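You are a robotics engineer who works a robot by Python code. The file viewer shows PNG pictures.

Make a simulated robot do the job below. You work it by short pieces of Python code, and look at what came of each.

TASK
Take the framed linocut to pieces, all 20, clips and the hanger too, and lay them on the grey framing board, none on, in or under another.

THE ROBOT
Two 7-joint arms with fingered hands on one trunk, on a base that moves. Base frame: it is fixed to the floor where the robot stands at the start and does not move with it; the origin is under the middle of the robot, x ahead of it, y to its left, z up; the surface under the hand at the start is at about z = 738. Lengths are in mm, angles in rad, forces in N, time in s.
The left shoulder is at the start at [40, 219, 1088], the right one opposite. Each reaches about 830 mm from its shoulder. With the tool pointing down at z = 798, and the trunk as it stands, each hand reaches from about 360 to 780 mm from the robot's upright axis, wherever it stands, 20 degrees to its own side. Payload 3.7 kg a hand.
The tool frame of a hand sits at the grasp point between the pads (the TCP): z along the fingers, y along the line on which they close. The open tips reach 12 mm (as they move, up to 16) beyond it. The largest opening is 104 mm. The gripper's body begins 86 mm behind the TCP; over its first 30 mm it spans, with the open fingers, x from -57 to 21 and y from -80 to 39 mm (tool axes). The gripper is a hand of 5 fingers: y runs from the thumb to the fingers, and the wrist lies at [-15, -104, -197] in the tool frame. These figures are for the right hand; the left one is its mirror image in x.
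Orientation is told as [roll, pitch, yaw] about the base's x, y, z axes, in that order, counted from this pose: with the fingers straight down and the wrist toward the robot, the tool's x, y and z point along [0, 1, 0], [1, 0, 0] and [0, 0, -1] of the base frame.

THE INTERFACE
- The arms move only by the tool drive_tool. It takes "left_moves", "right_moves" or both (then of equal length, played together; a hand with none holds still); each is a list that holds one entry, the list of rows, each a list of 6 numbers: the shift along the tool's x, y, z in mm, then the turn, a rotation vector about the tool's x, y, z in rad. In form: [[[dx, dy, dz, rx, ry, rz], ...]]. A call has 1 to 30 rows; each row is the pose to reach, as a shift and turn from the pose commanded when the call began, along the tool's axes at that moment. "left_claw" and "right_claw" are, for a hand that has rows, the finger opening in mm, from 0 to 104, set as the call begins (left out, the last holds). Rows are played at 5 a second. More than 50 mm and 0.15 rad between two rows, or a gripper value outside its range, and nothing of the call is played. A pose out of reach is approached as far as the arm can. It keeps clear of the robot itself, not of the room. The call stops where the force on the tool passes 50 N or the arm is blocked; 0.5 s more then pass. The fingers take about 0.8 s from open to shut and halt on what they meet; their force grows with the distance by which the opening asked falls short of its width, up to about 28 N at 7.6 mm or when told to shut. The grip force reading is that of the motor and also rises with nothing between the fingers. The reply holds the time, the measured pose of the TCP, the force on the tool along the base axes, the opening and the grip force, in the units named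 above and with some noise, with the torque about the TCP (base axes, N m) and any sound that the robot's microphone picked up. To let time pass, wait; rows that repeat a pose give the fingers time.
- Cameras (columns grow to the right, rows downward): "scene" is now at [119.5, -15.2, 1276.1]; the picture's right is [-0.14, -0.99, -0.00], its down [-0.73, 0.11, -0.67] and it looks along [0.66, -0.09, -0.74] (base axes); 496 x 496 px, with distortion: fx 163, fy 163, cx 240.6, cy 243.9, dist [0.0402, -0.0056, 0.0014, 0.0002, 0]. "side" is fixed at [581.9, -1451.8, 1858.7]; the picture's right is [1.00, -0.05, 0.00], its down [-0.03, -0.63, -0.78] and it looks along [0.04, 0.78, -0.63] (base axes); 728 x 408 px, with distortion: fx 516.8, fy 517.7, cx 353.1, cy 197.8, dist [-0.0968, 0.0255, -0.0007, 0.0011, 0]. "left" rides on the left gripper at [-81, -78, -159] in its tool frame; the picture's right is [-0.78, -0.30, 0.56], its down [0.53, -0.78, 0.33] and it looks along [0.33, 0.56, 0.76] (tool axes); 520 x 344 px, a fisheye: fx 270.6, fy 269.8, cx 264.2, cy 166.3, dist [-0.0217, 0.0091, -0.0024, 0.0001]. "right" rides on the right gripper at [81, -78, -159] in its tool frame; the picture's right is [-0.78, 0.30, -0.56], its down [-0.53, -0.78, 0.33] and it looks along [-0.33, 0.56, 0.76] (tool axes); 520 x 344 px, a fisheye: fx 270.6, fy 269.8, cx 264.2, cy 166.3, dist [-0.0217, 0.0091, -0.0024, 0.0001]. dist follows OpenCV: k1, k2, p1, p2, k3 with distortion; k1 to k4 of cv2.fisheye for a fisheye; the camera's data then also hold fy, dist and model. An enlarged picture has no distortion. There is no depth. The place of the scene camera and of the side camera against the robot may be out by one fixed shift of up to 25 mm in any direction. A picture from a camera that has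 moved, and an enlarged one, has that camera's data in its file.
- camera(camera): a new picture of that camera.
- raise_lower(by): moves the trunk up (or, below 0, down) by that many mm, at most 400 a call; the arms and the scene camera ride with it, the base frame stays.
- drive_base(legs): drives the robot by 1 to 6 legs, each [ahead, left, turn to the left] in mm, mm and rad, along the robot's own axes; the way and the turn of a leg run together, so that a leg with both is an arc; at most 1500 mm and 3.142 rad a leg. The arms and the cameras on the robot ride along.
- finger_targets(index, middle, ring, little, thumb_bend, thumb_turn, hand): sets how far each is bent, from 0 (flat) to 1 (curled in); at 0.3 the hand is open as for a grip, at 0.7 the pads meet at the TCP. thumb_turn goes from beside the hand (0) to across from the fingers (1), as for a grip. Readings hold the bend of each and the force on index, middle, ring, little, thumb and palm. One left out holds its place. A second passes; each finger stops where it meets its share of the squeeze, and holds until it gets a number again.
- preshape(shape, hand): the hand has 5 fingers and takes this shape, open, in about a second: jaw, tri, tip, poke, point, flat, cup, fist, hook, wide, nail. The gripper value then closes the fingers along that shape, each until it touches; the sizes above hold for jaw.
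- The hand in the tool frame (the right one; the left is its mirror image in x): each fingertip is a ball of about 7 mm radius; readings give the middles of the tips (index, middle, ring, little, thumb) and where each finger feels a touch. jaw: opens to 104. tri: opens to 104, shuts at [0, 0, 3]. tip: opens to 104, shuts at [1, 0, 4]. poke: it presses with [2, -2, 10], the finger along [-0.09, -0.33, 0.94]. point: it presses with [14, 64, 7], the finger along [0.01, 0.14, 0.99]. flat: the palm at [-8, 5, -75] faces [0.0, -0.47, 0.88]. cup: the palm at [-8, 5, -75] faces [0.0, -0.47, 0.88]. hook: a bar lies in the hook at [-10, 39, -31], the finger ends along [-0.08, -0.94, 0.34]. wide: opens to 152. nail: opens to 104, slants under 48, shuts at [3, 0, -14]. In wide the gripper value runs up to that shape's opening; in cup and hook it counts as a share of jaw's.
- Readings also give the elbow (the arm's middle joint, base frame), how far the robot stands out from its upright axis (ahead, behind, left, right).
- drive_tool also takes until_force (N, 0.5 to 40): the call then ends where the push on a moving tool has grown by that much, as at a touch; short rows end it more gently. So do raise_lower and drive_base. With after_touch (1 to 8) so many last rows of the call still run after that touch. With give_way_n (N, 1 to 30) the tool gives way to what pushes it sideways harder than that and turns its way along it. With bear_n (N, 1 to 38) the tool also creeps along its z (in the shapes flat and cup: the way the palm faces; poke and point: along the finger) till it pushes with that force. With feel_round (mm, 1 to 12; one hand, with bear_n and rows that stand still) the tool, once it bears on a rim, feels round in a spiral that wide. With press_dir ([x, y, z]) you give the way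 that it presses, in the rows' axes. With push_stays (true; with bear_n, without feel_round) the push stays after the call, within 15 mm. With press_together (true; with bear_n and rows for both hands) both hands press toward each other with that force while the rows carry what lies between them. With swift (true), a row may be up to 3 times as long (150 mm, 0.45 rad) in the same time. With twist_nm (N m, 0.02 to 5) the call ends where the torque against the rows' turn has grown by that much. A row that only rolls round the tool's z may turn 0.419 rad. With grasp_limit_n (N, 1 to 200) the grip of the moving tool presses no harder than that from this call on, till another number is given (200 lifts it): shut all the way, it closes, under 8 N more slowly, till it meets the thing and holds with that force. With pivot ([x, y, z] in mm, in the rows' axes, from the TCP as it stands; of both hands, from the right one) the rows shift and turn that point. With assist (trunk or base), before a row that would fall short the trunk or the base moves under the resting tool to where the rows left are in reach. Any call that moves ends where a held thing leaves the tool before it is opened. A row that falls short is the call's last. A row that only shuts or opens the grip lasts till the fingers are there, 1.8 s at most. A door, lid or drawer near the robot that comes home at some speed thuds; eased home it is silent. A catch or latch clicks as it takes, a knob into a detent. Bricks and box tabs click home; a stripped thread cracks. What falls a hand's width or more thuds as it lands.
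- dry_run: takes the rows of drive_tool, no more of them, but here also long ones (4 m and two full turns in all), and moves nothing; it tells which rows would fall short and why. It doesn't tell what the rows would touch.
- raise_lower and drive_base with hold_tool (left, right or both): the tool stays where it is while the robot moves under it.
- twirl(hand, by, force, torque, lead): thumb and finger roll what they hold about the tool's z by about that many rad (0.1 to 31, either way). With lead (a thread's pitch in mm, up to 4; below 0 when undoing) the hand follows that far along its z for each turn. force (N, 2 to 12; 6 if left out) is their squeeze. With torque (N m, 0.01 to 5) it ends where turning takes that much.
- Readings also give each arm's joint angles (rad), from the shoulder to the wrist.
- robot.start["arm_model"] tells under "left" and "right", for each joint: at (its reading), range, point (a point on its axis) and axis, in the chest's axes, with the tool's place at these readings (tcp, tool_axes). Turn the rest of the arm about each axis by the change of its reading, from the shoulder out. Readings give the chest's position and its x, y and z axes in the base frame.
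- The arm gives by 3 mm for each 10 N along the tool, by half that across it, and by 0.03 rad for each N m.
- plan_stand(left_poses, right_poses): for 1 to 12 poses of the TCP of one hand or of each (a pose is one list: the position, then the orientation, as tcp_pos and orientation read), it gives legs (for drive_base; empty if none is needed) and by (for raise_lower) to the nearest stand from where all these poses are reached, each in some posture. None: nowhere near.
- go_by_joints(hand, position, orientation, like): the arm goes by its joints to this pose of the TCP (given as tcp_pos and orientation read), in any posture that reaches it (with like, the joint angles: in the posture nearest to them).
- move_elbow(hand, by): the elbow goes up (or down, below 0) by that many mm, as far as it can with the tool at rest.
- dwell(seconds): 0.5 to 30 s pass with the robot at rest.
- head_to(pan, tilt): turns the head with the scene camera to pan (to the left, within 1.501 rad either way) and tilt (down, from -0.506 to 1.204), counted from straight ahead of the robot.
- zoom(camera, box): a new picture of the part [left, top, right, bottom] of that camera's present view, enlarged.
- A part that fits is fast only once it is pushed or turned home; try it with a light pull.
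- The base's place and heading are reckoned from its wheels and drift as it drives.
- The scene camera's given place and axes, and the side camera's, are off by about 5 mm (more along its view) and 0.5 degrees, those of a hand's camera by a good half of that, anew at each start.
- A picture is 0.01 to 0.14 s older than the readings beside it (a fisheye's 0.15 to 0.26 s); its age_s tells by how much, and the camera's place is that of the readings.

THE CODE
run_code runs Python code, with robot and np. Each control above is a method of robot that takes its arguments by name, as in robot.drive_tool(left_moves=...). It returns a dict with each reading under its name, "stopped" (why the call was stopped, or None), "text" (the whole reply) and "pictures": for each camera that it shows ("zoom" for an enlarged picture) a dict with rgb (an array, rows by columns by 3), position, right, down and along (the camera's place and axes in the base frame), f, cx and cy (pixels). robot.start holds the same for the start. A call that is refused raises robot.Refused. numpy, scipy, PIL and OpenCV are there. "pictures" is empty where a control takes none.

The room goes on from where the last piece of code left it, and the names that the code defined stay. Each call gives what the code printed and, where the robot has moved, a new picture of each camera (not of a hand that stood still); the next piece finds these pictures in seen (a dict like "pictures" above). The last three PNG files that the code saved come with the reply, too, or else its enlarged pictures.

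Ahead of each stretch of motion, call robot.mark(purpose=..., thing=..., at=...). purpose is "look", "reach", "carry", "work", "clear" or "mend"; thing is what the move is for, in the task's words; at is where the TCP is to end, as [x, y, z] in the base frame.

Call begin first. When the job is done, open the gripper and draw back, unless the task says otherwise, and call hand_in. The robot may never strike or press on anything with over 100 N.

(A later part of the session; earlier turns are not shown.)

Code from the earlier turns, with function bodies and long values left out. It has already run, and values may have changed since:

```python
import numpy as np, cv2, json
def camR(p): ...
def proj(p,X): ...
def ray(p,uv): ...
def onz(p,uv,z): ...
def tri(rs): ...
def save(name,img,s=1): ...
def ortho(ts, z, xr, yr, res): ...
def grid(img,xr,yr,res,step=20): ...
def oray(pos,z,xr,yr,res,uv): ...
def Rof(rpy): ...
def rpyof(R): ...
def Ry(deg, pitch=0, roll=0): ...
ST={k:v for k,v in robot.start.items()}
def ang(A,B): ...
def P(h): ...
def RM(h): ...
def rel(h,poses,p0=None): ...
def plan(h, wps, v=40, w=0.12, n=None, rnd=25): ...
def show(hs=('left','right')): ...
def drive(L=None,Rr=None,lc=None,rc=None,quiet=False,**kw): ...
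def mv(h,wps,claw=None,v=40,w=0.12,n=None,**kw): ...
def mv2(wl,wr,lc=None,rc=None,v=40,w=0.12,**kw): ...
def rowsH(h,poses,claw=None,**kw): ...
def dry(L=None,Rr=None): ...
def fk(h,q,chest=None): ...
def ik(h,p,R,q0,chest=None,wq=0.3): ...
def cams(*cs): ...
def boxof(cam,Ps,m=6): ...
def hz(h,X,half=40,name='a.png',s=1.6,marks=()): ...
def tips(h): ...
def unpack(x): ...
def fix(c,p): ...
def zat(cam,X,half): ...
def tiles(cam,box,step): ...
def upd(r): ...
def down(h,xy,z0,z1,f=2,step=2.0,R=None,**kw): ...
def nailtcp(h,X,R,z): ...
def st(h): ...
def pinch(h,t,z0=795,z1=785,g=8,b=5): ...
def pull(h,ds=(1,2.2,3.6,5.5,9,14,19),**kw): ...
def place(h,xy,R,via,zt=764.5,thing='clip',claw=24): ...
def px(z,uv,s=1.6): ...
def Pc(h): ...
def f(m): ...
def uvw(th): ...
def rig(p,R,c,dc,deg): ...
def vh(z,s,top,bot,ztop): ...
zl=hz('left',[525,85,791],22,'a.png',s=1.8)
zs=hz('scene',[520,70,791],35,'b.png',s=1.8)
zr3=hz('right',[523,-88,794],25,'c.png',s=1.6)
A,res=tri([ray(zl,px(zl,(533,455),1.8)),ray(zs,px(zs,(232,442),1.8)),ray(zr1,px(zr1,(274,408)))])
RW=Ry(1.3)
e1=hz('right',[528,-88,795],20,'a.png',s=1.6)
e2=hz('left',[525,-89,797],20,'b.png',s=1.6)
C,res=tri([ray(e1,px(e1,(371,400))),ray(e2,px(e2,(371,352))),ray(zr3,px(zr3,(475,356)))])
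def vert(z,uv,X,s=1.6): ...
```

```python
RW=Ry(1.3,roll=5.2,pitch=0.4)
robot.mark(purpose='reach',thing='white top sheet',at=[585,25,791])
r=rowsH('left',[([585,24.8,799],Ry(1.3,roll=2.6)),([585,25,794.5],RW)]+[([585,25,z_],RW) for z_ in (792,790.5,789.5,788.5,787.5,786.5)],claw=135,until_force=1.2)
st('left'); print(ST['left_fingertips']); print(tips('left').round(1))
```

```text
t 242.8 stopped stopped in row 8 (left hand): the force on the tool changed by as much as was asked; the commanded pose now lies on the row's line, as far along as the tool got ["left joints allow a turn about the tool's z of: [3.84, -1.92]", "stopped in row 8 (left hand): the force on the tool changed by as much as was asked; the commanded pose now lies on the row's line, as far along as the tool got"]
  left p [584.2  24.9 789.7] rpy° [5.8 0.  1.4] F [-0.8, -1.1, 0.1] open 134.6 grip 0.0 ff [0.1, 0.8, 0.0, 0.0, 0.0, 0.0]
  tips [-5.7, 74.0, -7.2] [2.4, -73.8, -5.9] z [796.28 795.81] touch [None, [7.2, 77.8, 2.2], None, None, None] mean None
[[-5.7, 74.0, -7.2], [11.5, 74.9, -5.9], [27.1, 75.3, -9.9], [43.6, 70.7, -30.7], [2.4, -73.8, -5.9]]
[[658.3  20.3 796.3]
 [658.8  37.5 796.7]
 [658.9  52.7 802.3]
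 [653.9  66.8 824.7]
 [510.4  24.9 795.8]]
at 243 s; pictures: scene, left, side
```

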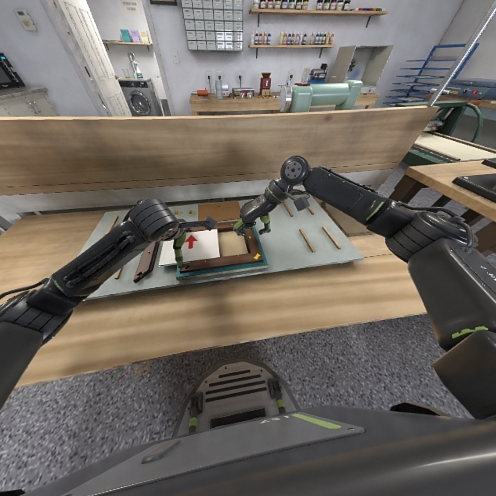

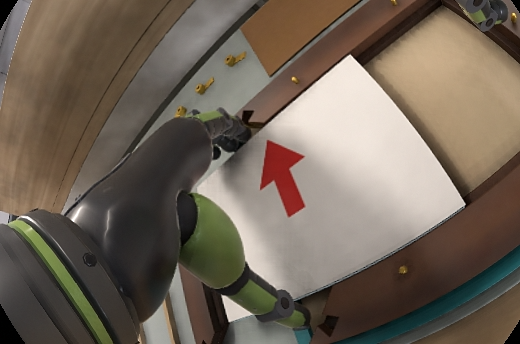

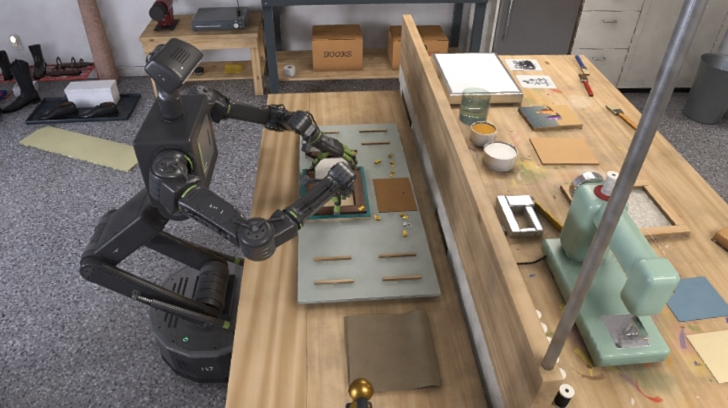

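```python
pc=Pc('left'); print('Pc',pc)
p=P('left'); RW2=Ry(1.3,roll=7.2,pitch=0.4)
tgt=p+[585.1-pc[0],0,1.9]
r=rowsH('left',[(tgt,RW2)]*2,quiet=True)
p=P('left')
r=rowsH('left',[(p,None)]*4,claw=121,grasp_limit_n=5); st('left')
pc=Pc('left'); print('Pc',pc); print(ST['left_fingertips']); print((tips('left')-P('left')+pc).round(1))
f1=hz('left',[650,25,796],25,'a.png',s=1.6)
f2=hz('left',[520,22,796],25,'b.png',s=1.6)
f3=hz('scene',[520,22,796],30,'c.png',s=1.6)
```

```text
Pc [583.76  25.61 789.87]
t 245.1 stopped None ["left joints allow a turn about the tool's z of: [3.84, -2.094]"]
  left p [584.6  25.5 792.5] rpy° [ 7.8 -0.2  1.3] F [0.9, -0.4, 4.6] open 123.2 grip 3.4 ff [2.1, 2.9, 0.7, 0.0, 2.0, 0.0]
  tips [-5.1, 69.7, -2.7] [-0.2, -70.0, -3.8] z [794.69 796.03] touch [[-5.9, 62.8, -2.7], [8.1, 72.3, 5.4], [25.9, 63.1, 2.1], None, [-0.7, -63.9, -2.1]] mean [0.37, -0.02, 2.66]
Pc [586.27  24.63 795.39]
[[-5.1, 69.7, -2.7], [10.3, 68.8, -2.3], [27.5, 64.4, -3.5], [43.4, 59.1, -19.3], [-0.2, -70.0, -3.8]]
[[656.1  20.8 797.6]
 [654.8  36.1 799.3]
 [650.   52.9 802.8]
 [644.4  66.3 820.6]
 [516.3  22.3 798.9]]
at 245 s; pictures: scene, left, side, a.png, b.png, c.png
```

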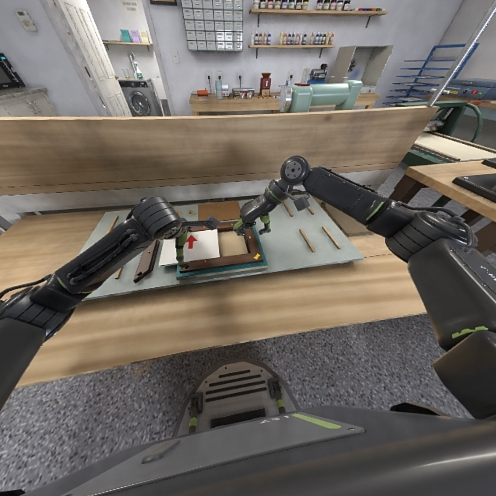

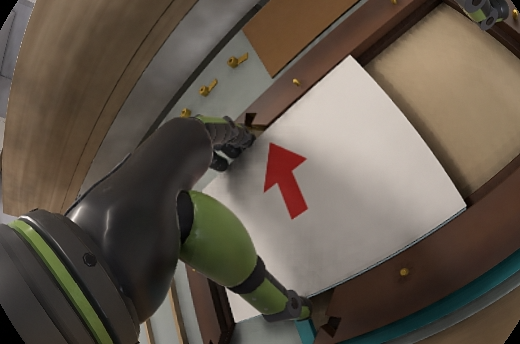

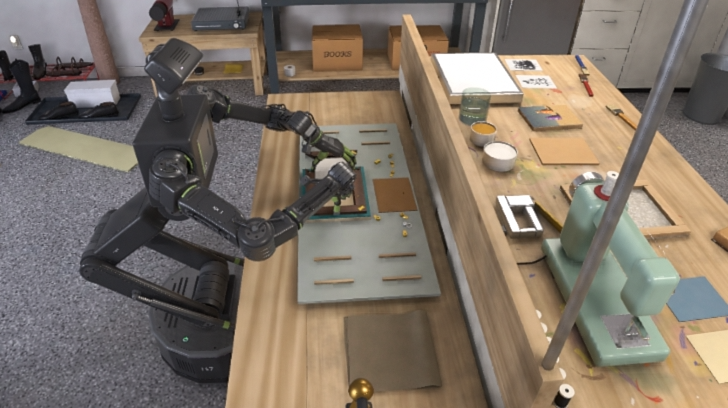

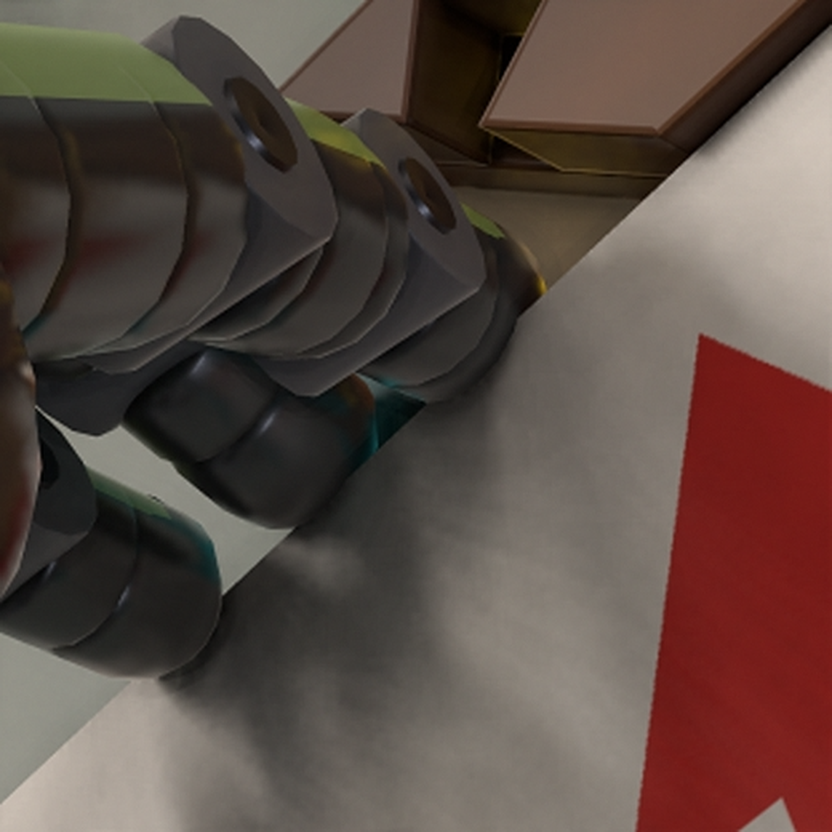

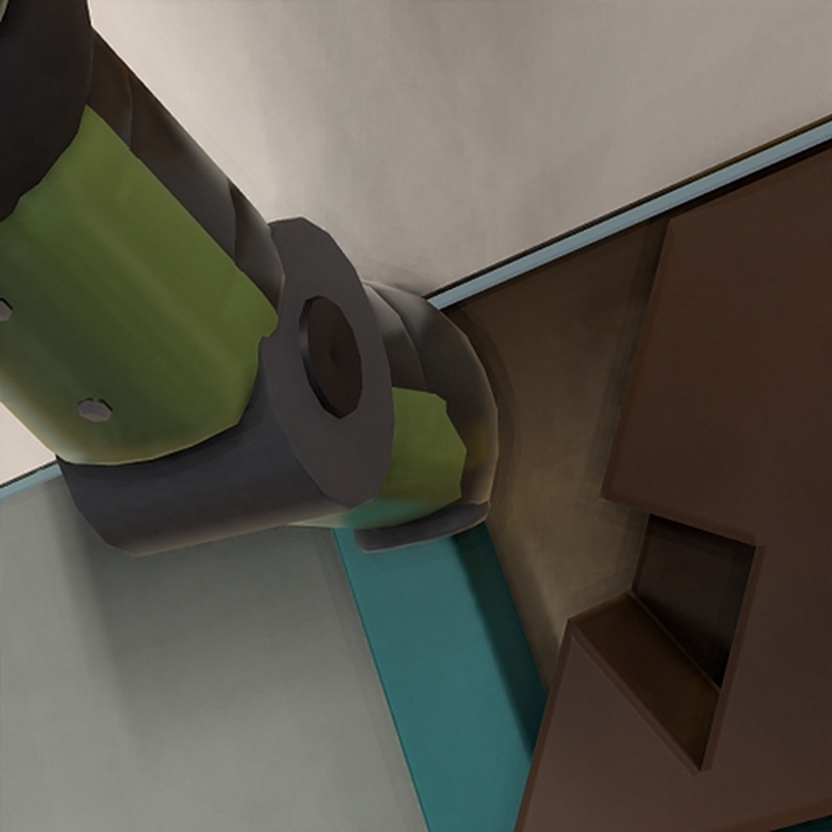

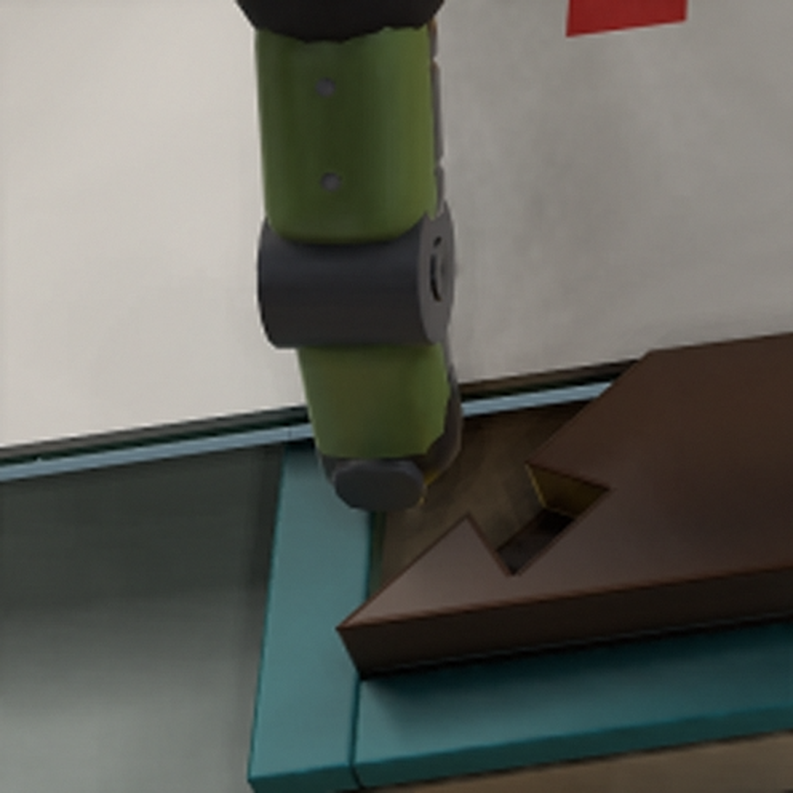

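```python
robot.mark(purpose='carry',thing='white top sheet',at=[585,25,802])
p=P('left')
r=rowsH('left',[(p+[0,0,d],None) for d in (1,2.5,4.5,7,9,9)]); st('left'); print(ST['left_fingertips'])
f1=hz('right',[570,-60,798],75,'a.png',s=1.6)
f3=hz('scene',[540,10,798],95,'b.png',s=1.8)
f2=hz('left',[530,-40,800],60,'c.png',s=1.6)
```

```text
t 246.9 stopped stopped in row 6 (left hand): the held thing left the tool; the commanded pose is now the measured one ["left joints allow a turn about the tool's z of: [3.84, -2.269]", 'stopped in row 6 (left hand): the held thing left the tool; the commanded pose is now the measured one']
  left p [585.9  25.4 799.8] rpy° [7.7 0.3 1.4] F [0.6, -0.5, 0.2] open 118.9 grip 0.0 ff [0.1, 0.0, 0.1, 0.0, 0.0, 0.1]
  tips [-5.8, 67.2, -1.8] [-0.6, -68.9, -2.9] z [800.4  803.01] touch None mean None
[[-5.8, 67.2, -1.8], [11.0, 67.5, -1.1], [27.6, 67.4, -5.1], [44.3, 64.9, -23.7], [-0.6, -68.9, -2.9]]
at 247 s; pictures: scene, left, side, a.png, b.png, c.png
```

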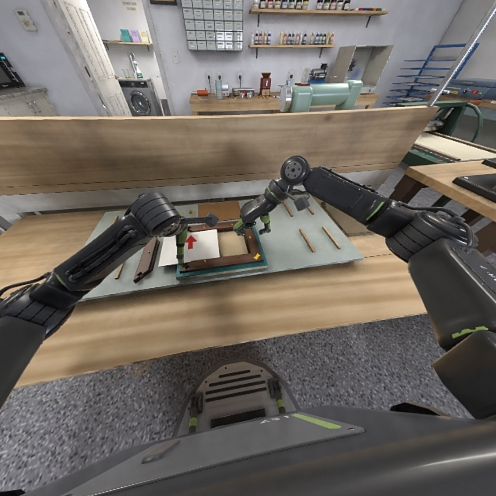

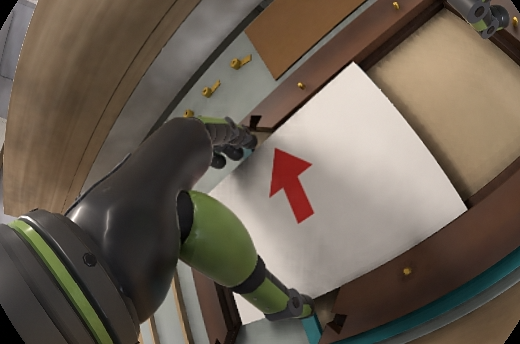

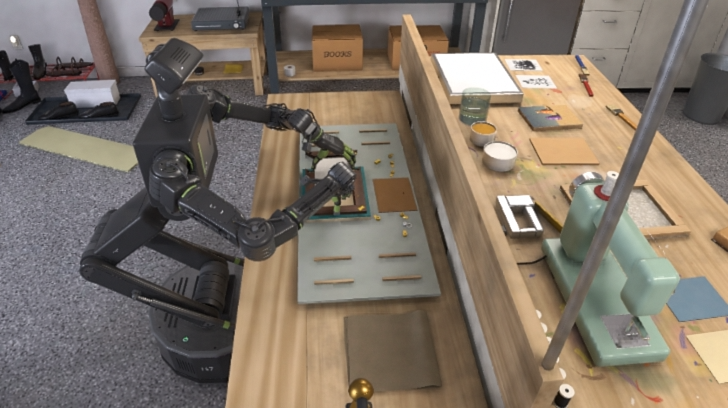

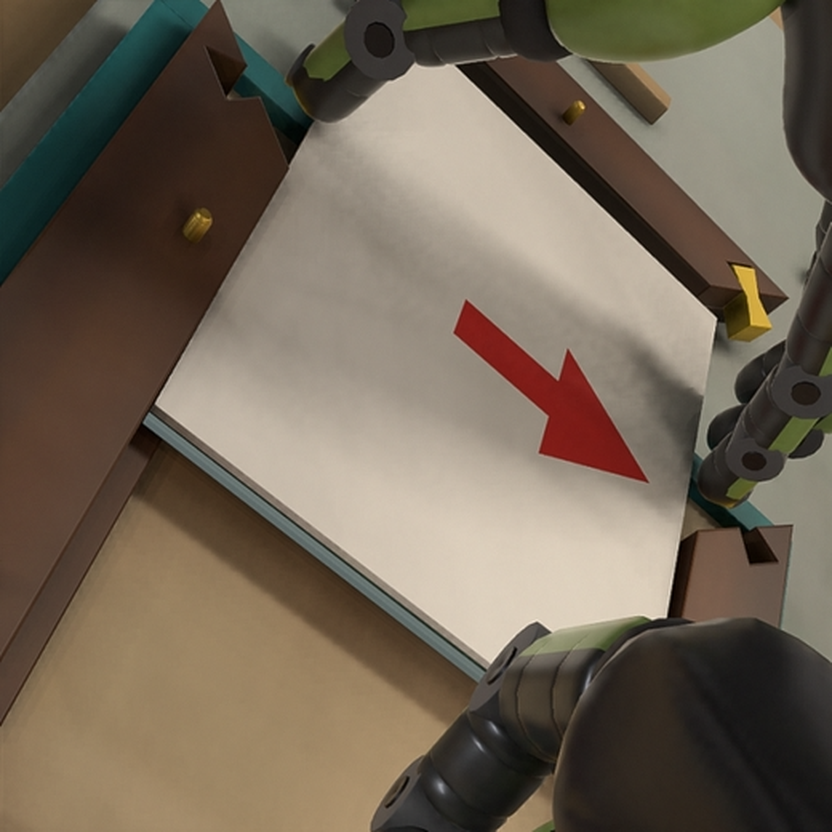

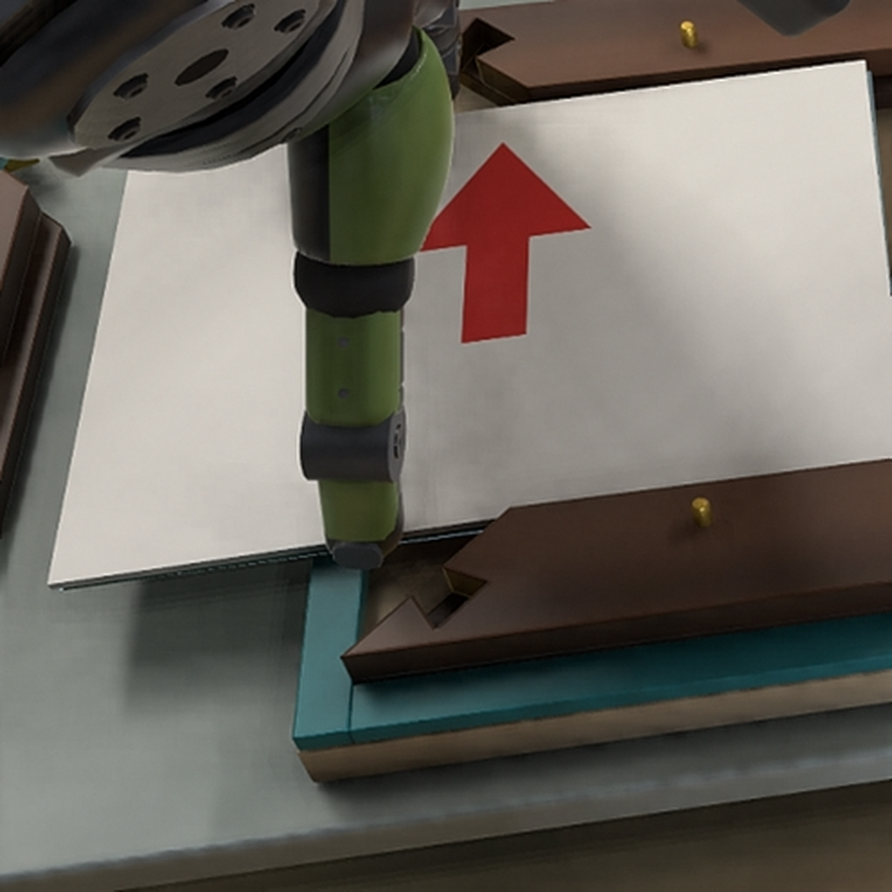

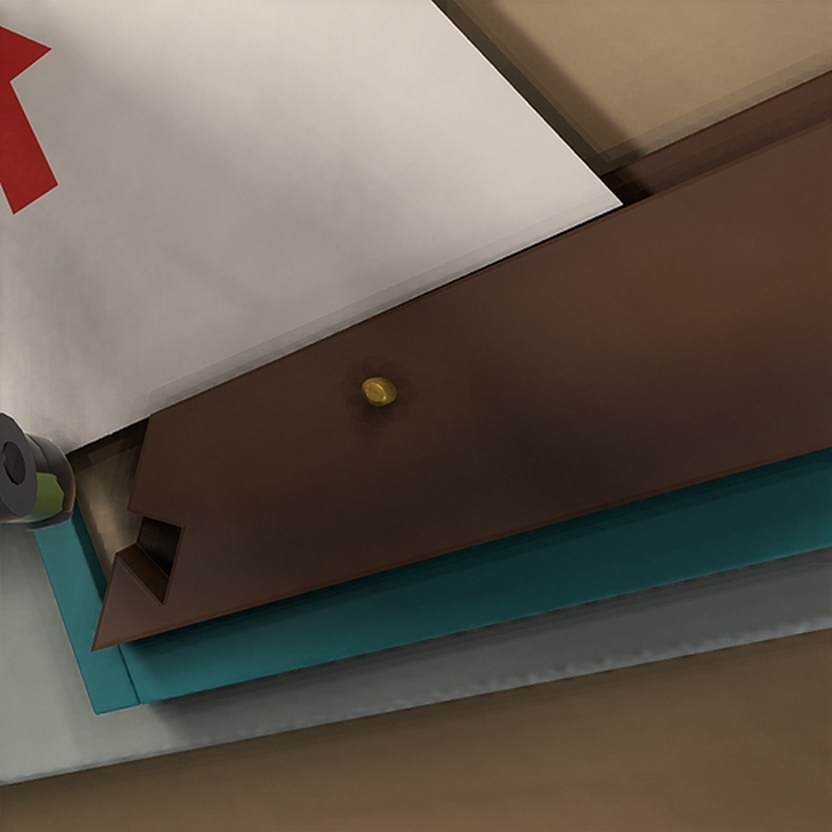

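```python
def Pavg(h,n=12):
    a=np.array([Pc(h) for _ in range(n)]); return a.mean(0),a.std(0)
pa,sd=Pavg('left'); print(pa,sd,P('left'))
def setP(h,n=12):
    pa,sd=Pavg(h,n); ST[h+'_tcp_pos']=pa.tolist(); return pa
setP('left')
robot.mark(purpose='mend',thing='white top sheet',at=[584.3,51,791])
RW3=Ry(1.3,roll=-5.5,pitch=0.1)
r=mv('left',[([585,36,802],Ry(1.3,roll=1)),([584.3,51,798],RW3),([584.3,51,791],RW3)],claw=136,v=12,w=0.08)
print(setP('left')); print(ST['left_fingertips']); print(tips('left').round(1))
f1=hz('left',[650,60,796],35,'a.png',s=1.6)
f2=hz('left',[520,50,796],30,'b.png',s=1.6)
f3=hz('scene',[520,50,796],35,'c.png',s=1.6)
```

```text
[585.35  25.26 799.38] [0. 0. 0.] [585.9  25.4 799.8]
t 248.2 stopped None ["left joints allow a turn about the tool's z of: [3.84, -1.92]"]
  left p [585.3  50.9 790.8] rpy° [-4.9  0.2  1.3] F [0.4, -0.1, 0.0] open 135.3 grip 0.1 ff [0.0, 0.0, 0.0, 0.0, 0.0, 0.1]
[585.44  52.57 790.96]
[[-5.8, 74.8, -7.3], [10.6, 75.1, -7.0], [28.9, 76.2, -10.3], [44.0, 72.1, -30.9], [1.3, -76.1, -7.7]]
[[660.4  49.1 798.5]
 [660.3  65.5 796.8]
 [661.   84.  798.5]
 [656.5 100.7 817.8]
 [509.3  52.8 798.8]]
at 248 s; pictures: scene, left, side, a.png, b.png, c.png
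```

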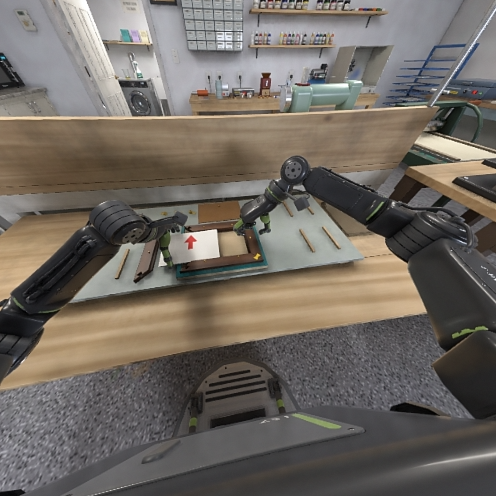

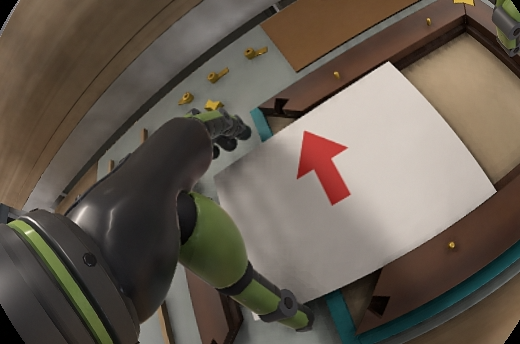

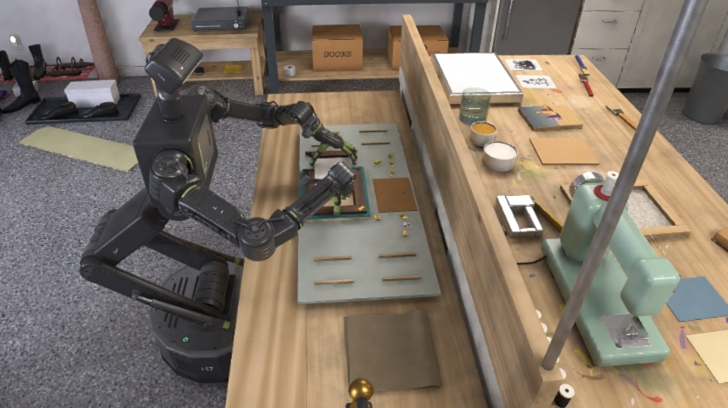

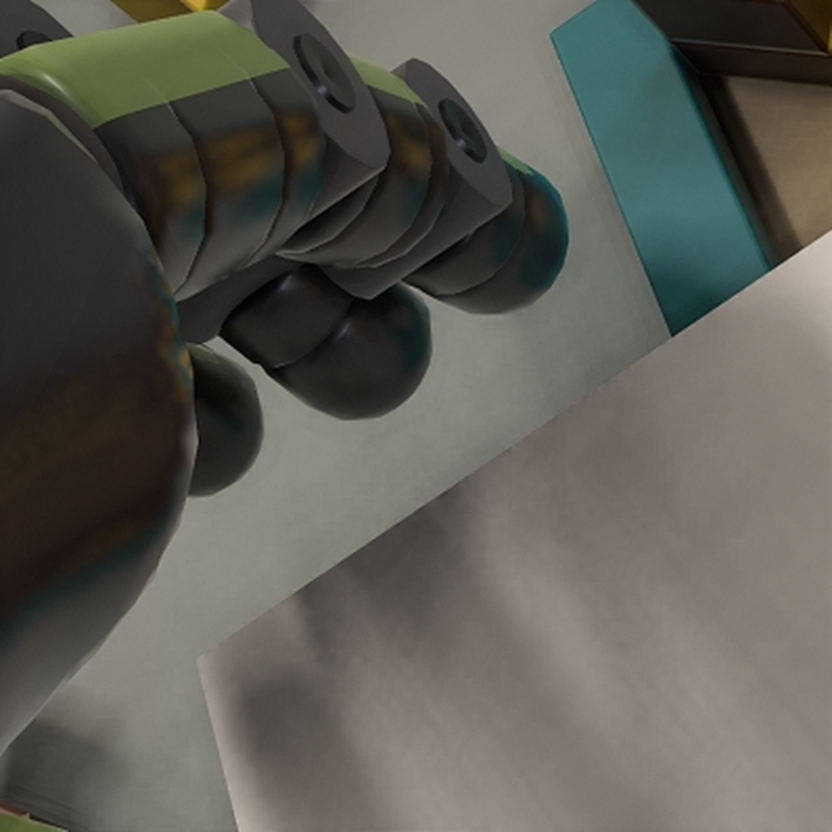

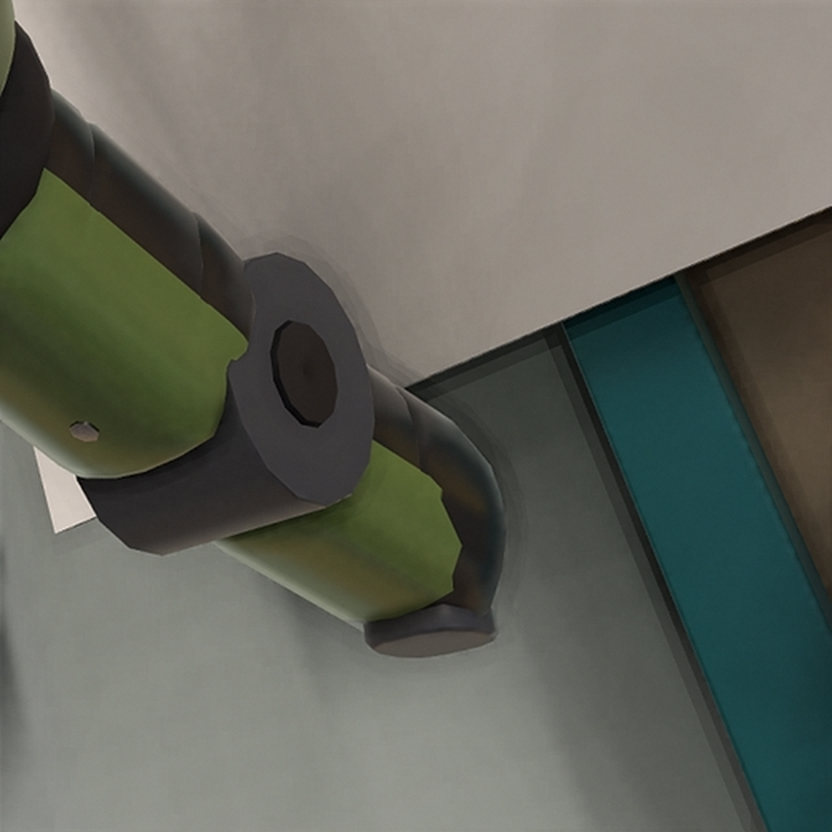

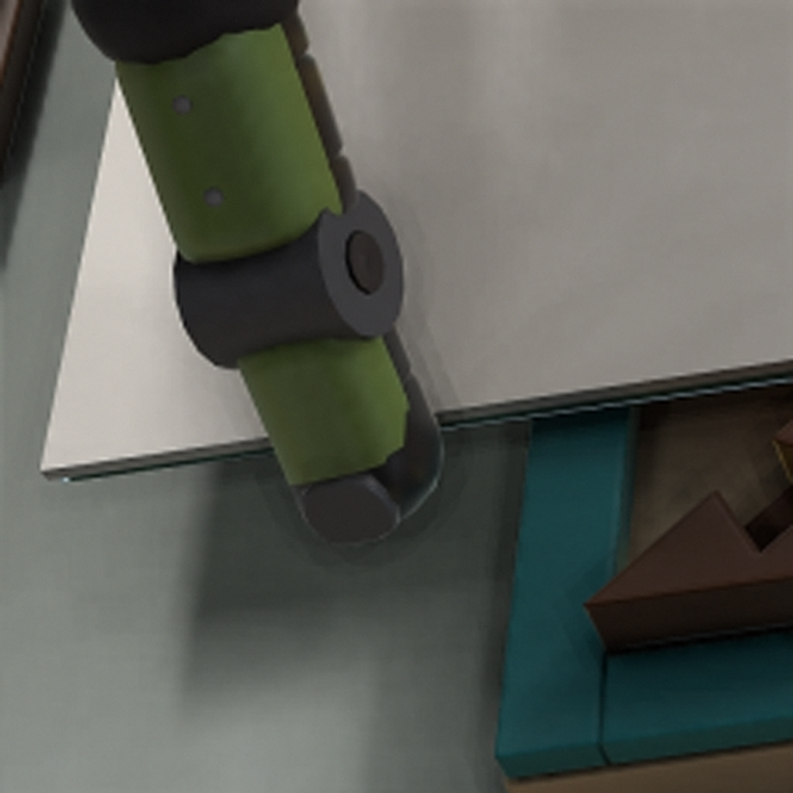

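```python
print(onz(f3,px(f3,(41,471)),792.7),onz(f2,px(f2,(54,533)),792.7),onz(f1,px(f1,(198,660)),792.7))
robot.mark(purpose='reach',thing='white top sheet',at=[585,51,791])
p=P('left')
r=rowsH('left',[(p+[-0.5,-0.5,-0.3],None)]*5,claw=112,grasp_limit_n=6); st('left')
print(ST['left_fingertips']); print(tips('left').round(1))
for i,t in enumerate(ST['left_touch']):
    if t is not None: print(i,(RM('left')@(np.array(t)-ST['left_fingertips'][i])).round(1),(RM('left')@np.array(t)+P('left')).round(1))
f1=hz('left',[650,60,796],35,'a.png',s=1.6)
f3=hz('scene',[520,50,796],35,'c.png',s=1.6)
```

```text
[517.47  88.15 792.7 ] [518.47  86.5  792.7 ] [642.89  89.83 792.7 ]
t 249.8 stopped None ["left joints allow a turn about the tool's z of: [3.84, -1.92]"]
  left p [585.   51.1 790.3] rpy° [-4.9  0.2  1.3] F [0.1, 0.9, 0.4] open 125.0 grip 6.0 ff [3.5, 0.7, 1.4, 0.0, 5.4, 0.0]
  tips [-6.3, 67.5, -3.2] [-0.7, -69.6, -4.1] z [793.82 794.65] touch [[-6.5, 63.2, -2.4], [11.3, 63.1, -2.8], [27.9, 63.1, -4.0], None, [-0.7, -63.7, -1.4]] mean [0.01, 0.24, 0.06]
[[-6.3, 67.5, -3.2], [11.3, 70.3, -3.1], [28.1, 68.7, -5.1], [43.1, 61.8, -23.0], [-0.7, -69.6, -4.1]]
[[652.6  46.6 793.8]
 [655.   64.2 792.2]
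 [653.   81.1 792.8]
 [645.8  97.4 809.4]
 [515.4  49.2 794.7]]
0 [-4.3 -0.4 -0.8] [648.3  46.3 793.1]
1 [-7.2 -0.2 -0.3] [647.8  64.  791.9]
2 [-5.6 -0.4 -1.1] [647.4  80.7 791.7]
4 [ 5.9 -0.1 -2.7] [521.3  49.1 791.9]
at 250 s; pictures: scene, left, side, a.png, c.png
```

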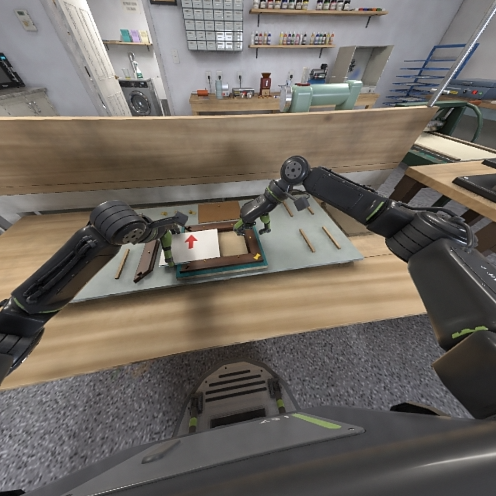

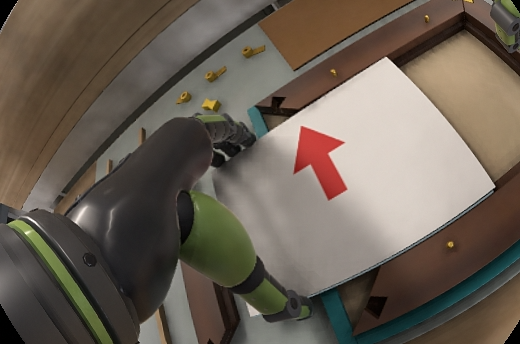

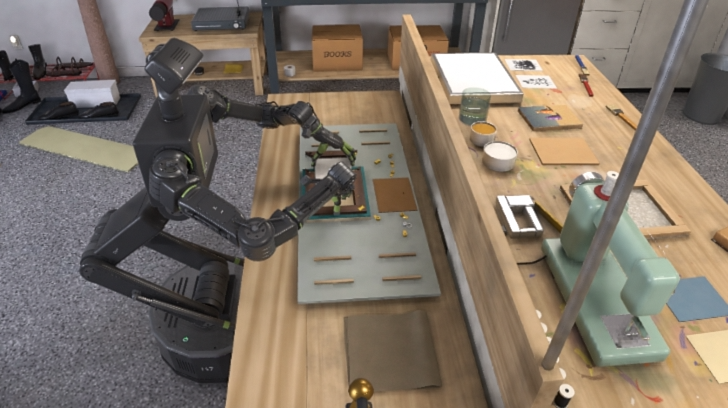

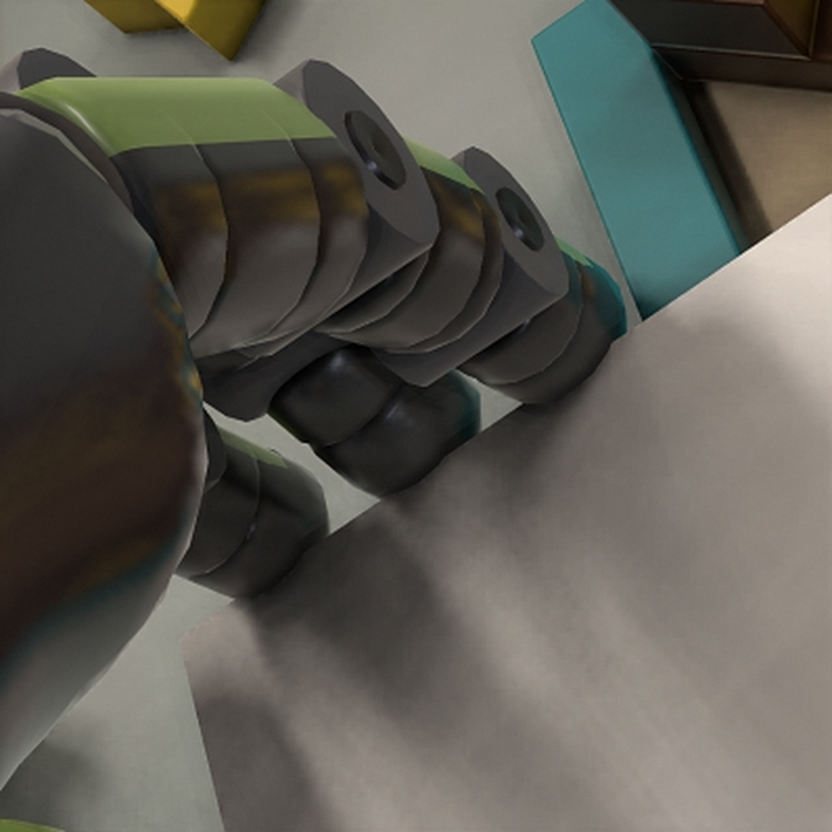

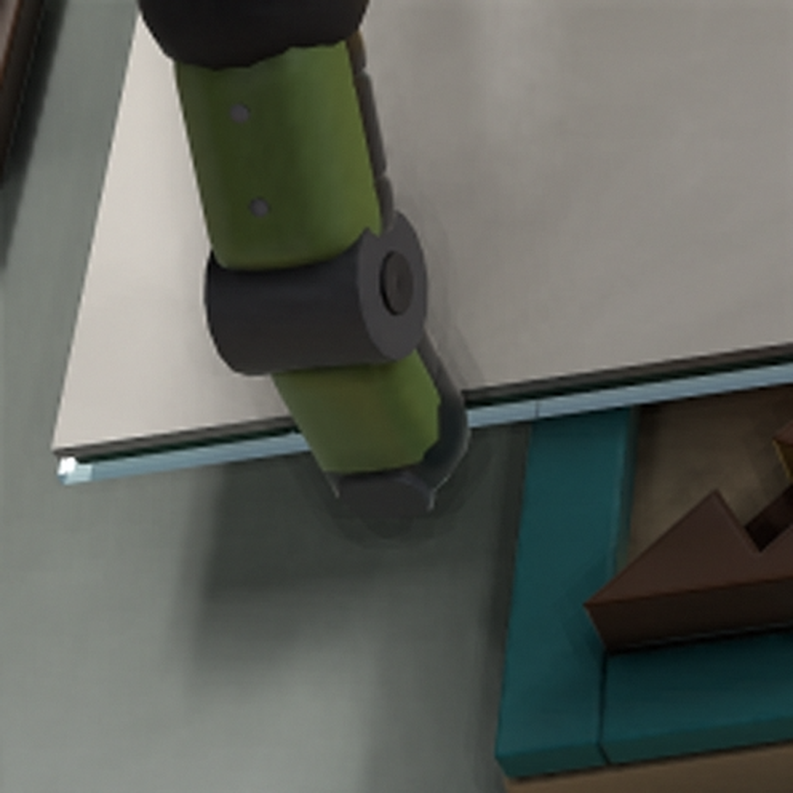

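```python
robot.mark(purpose='carry',thing='white top sheet',at=[585,51,801])
p=P('left')
r=rowsH('left',[(p+[0,0,d],None) for d in (1,2.5,4.5,7,10,10)]); st('left'); print(ST['left_fingertips'])
f1=hz('right',[570,-60,798],75,'a.png',s=1.6)
f3=hz('scene',[540,10,798],95,'b.png',s=1.8)
```

```text
t 251.5 stopped None ["left joints allow a turn about the tool's z of: [3.84, -1.92]"]
  left p [584.3  50.6 800. ] rpy° [-4.9  0.2  1.4] F [2.2, 0.7, 1.1] open 118.2 grip 6.0 ff [2.5, 0.7, 0.0, 0.0, 1.1, 0.0]
  tips [-5.1, 65.1, -0.8] [0.5, -60.0, 0.1] z [801.03 800.04] touch [[-5.2, 59.7, 0.1], [11.1, 59.6, -0.1], None, None, [1.6, -61.3, 7.2]] mean None
[[-5.1, 65.1, -0.8], [10.7, 66.1, -0.6], [27.7, 67.4, -4.2], [43.1, 59.4, -21.0], [0.5, -60.0, 0.1]]
at 251 s; pictures: scene, left, side, a.png, b.png
```

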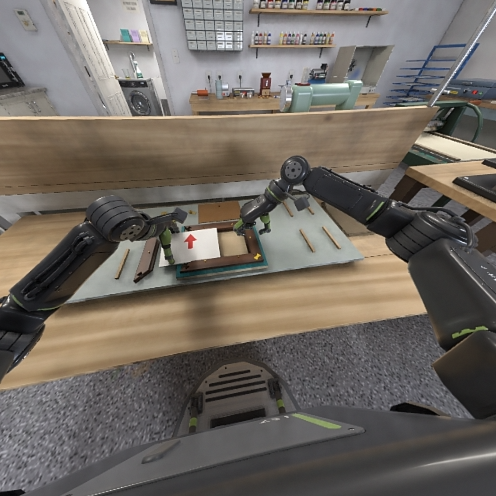

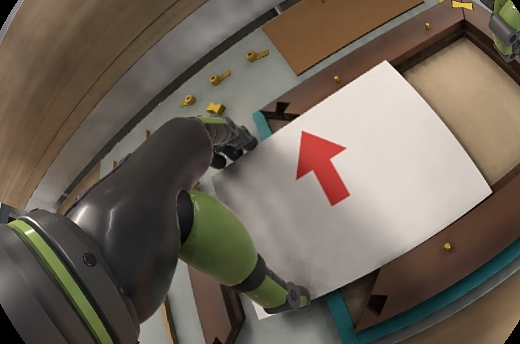

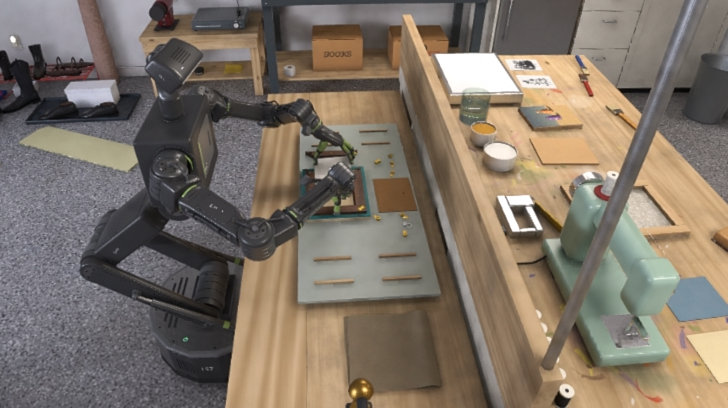

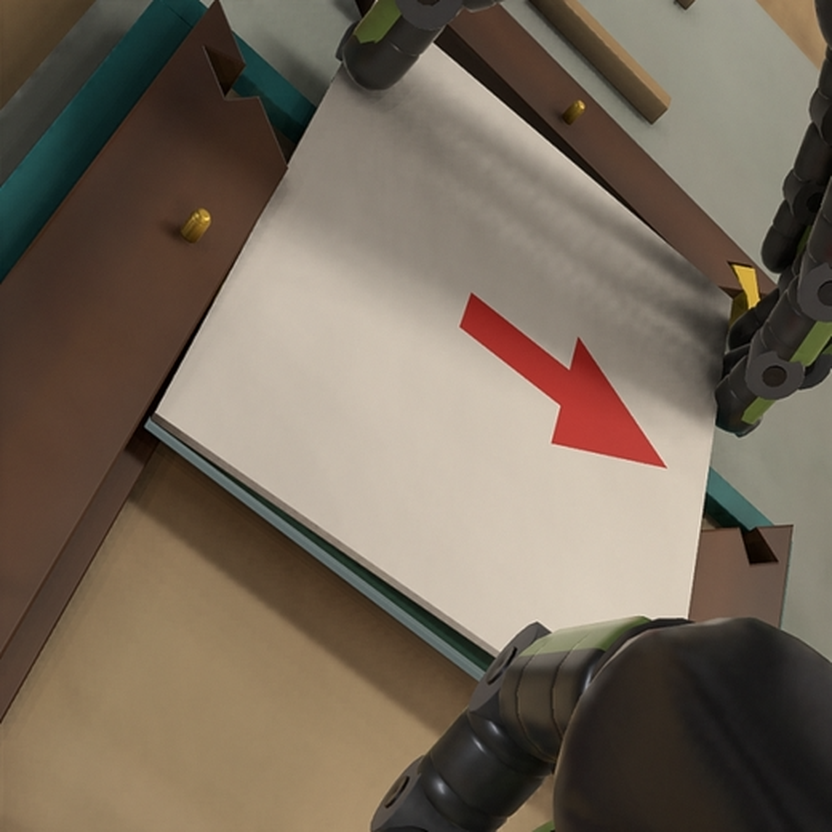

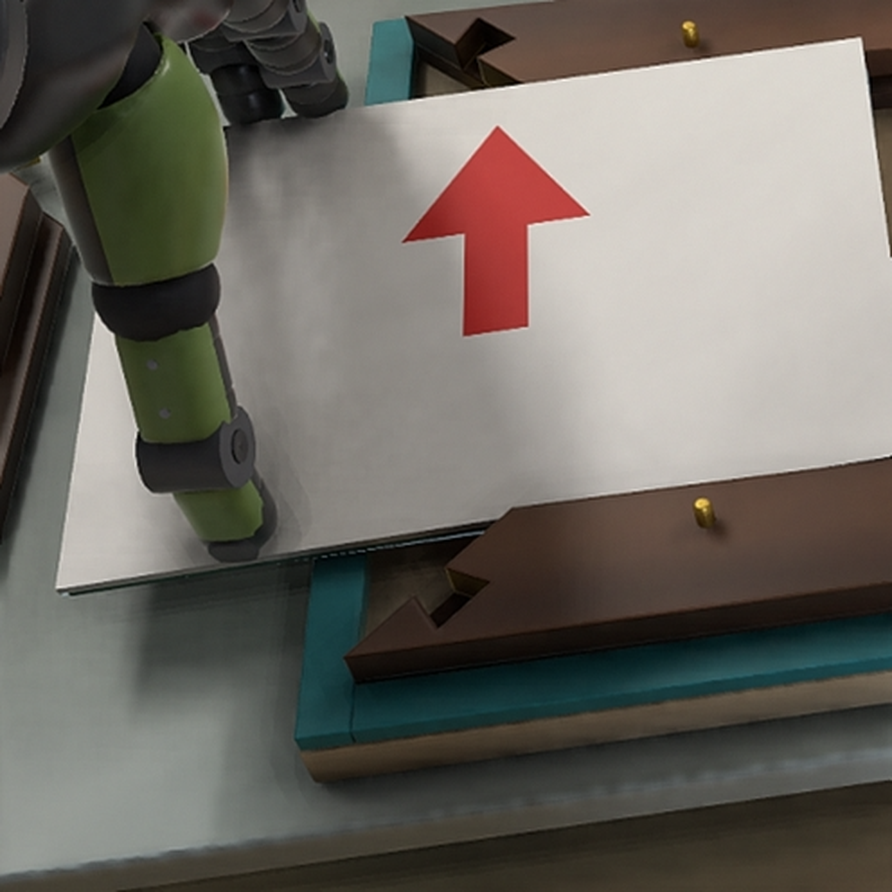

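```python
g0=hz('left',[645,-88,803],15,'a.png',s=1.0)
for i in range(2):
    r=upd(robot.dwell(seconds=1.5)); print(ST['clock'],ST['left_touch'],ST['left_fingertips'],ST['left_finger forces'],ST.get('left_mean force'),ST['left_opening'])
g1=hz('left',[645,-88,803],15,'b.png',s=1.0)
g2=hz('left',[645,55,801],25,'c.png',s=1.4)
```

```text
253.0 [[-5.6, 59.2, 7.7], [10.2, 60.0, 6.8], None, None, [3.5, -60.1, 7.5]] [[-5.9, 58.3, 2.5], [11.1, 64.5, 1.3], [27.2, 65.6, -4.5], [42.3, 60.0, -21.7], [0.2, -57.3, 0.1]] [1.3, 0.7, 0.1, 0.1, 1.6, 0.0] [0.56, 0.15, 2.19] 111.2
254.5 [None, [11.2, 59.5, 7.0], None, None, [-0.1, -59.4, 8.5]] [[-6.5, 61.3, 0.9], [11.9, 61.9, 2.2], [26.8, 67.5, -4.5], [42.7, 60.9, -22.1], [0.6, -59.9, 0.0]] [0.2, 1.2, 0.0, 0.1, 0.7, 0.1] [0.26, 0.18, 2.22] 113.4
at 254 s; pictures: scene, left, side, a.png, b.png, c.png
```

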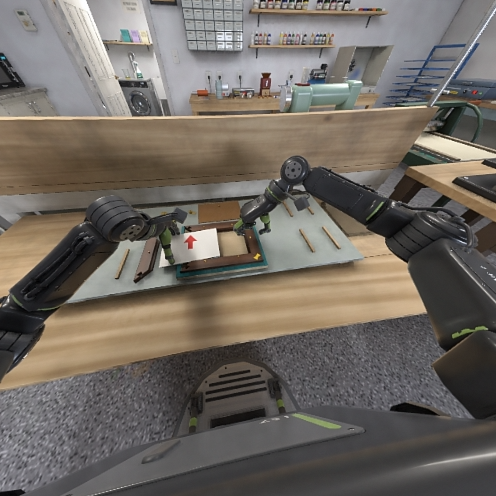

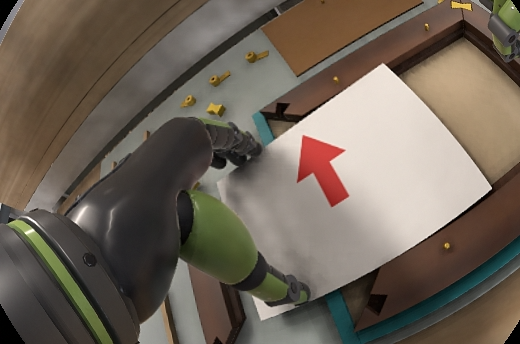

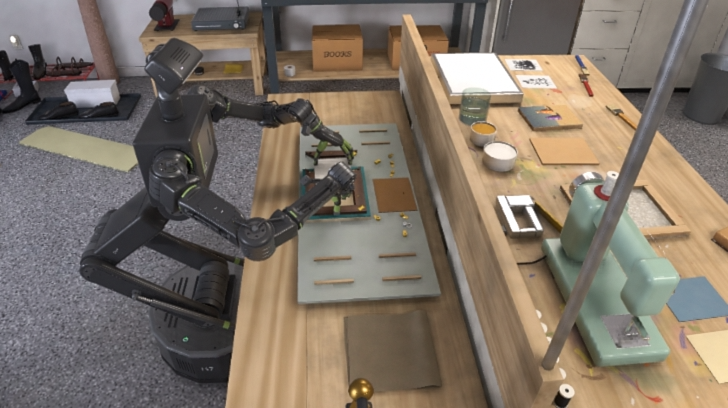

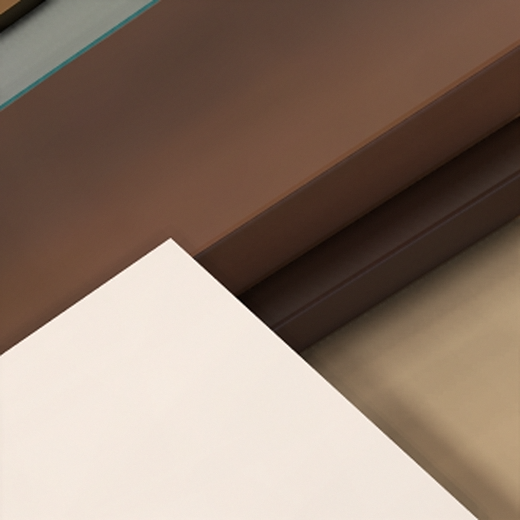

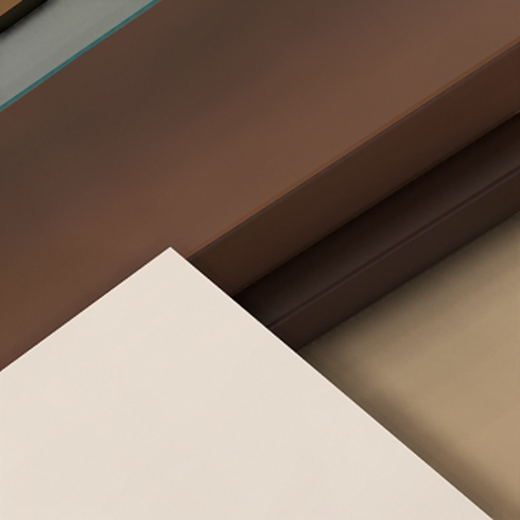

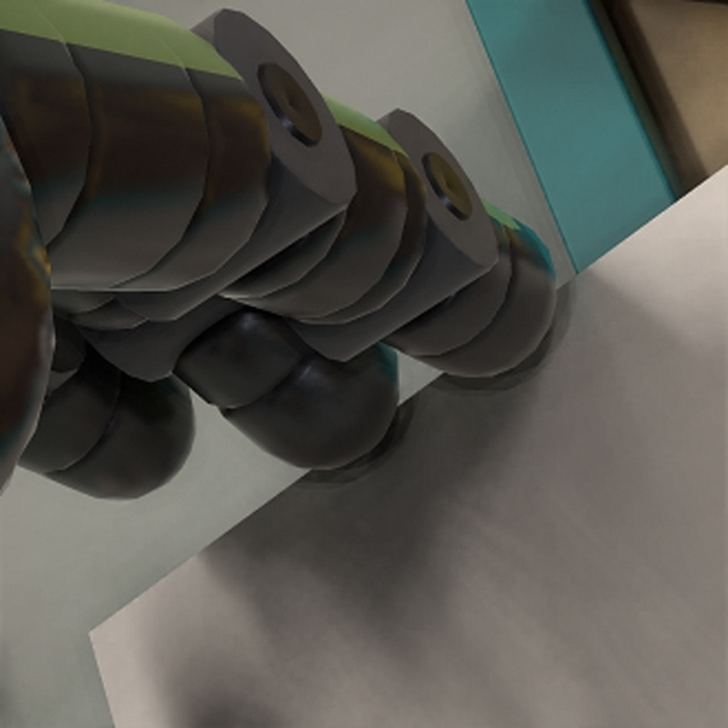

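```python
f1=hz('right',[590,-60,798],80,'a.png',s=1.7)
f3=hz('scene',[570,0,798],120,'b.png',s=1.8)
f4=hz('left',[590,-50,798],90,'c.png',s=1.7)
```

```text
at 254 s; pictures: a.png, b.png, c.png
```

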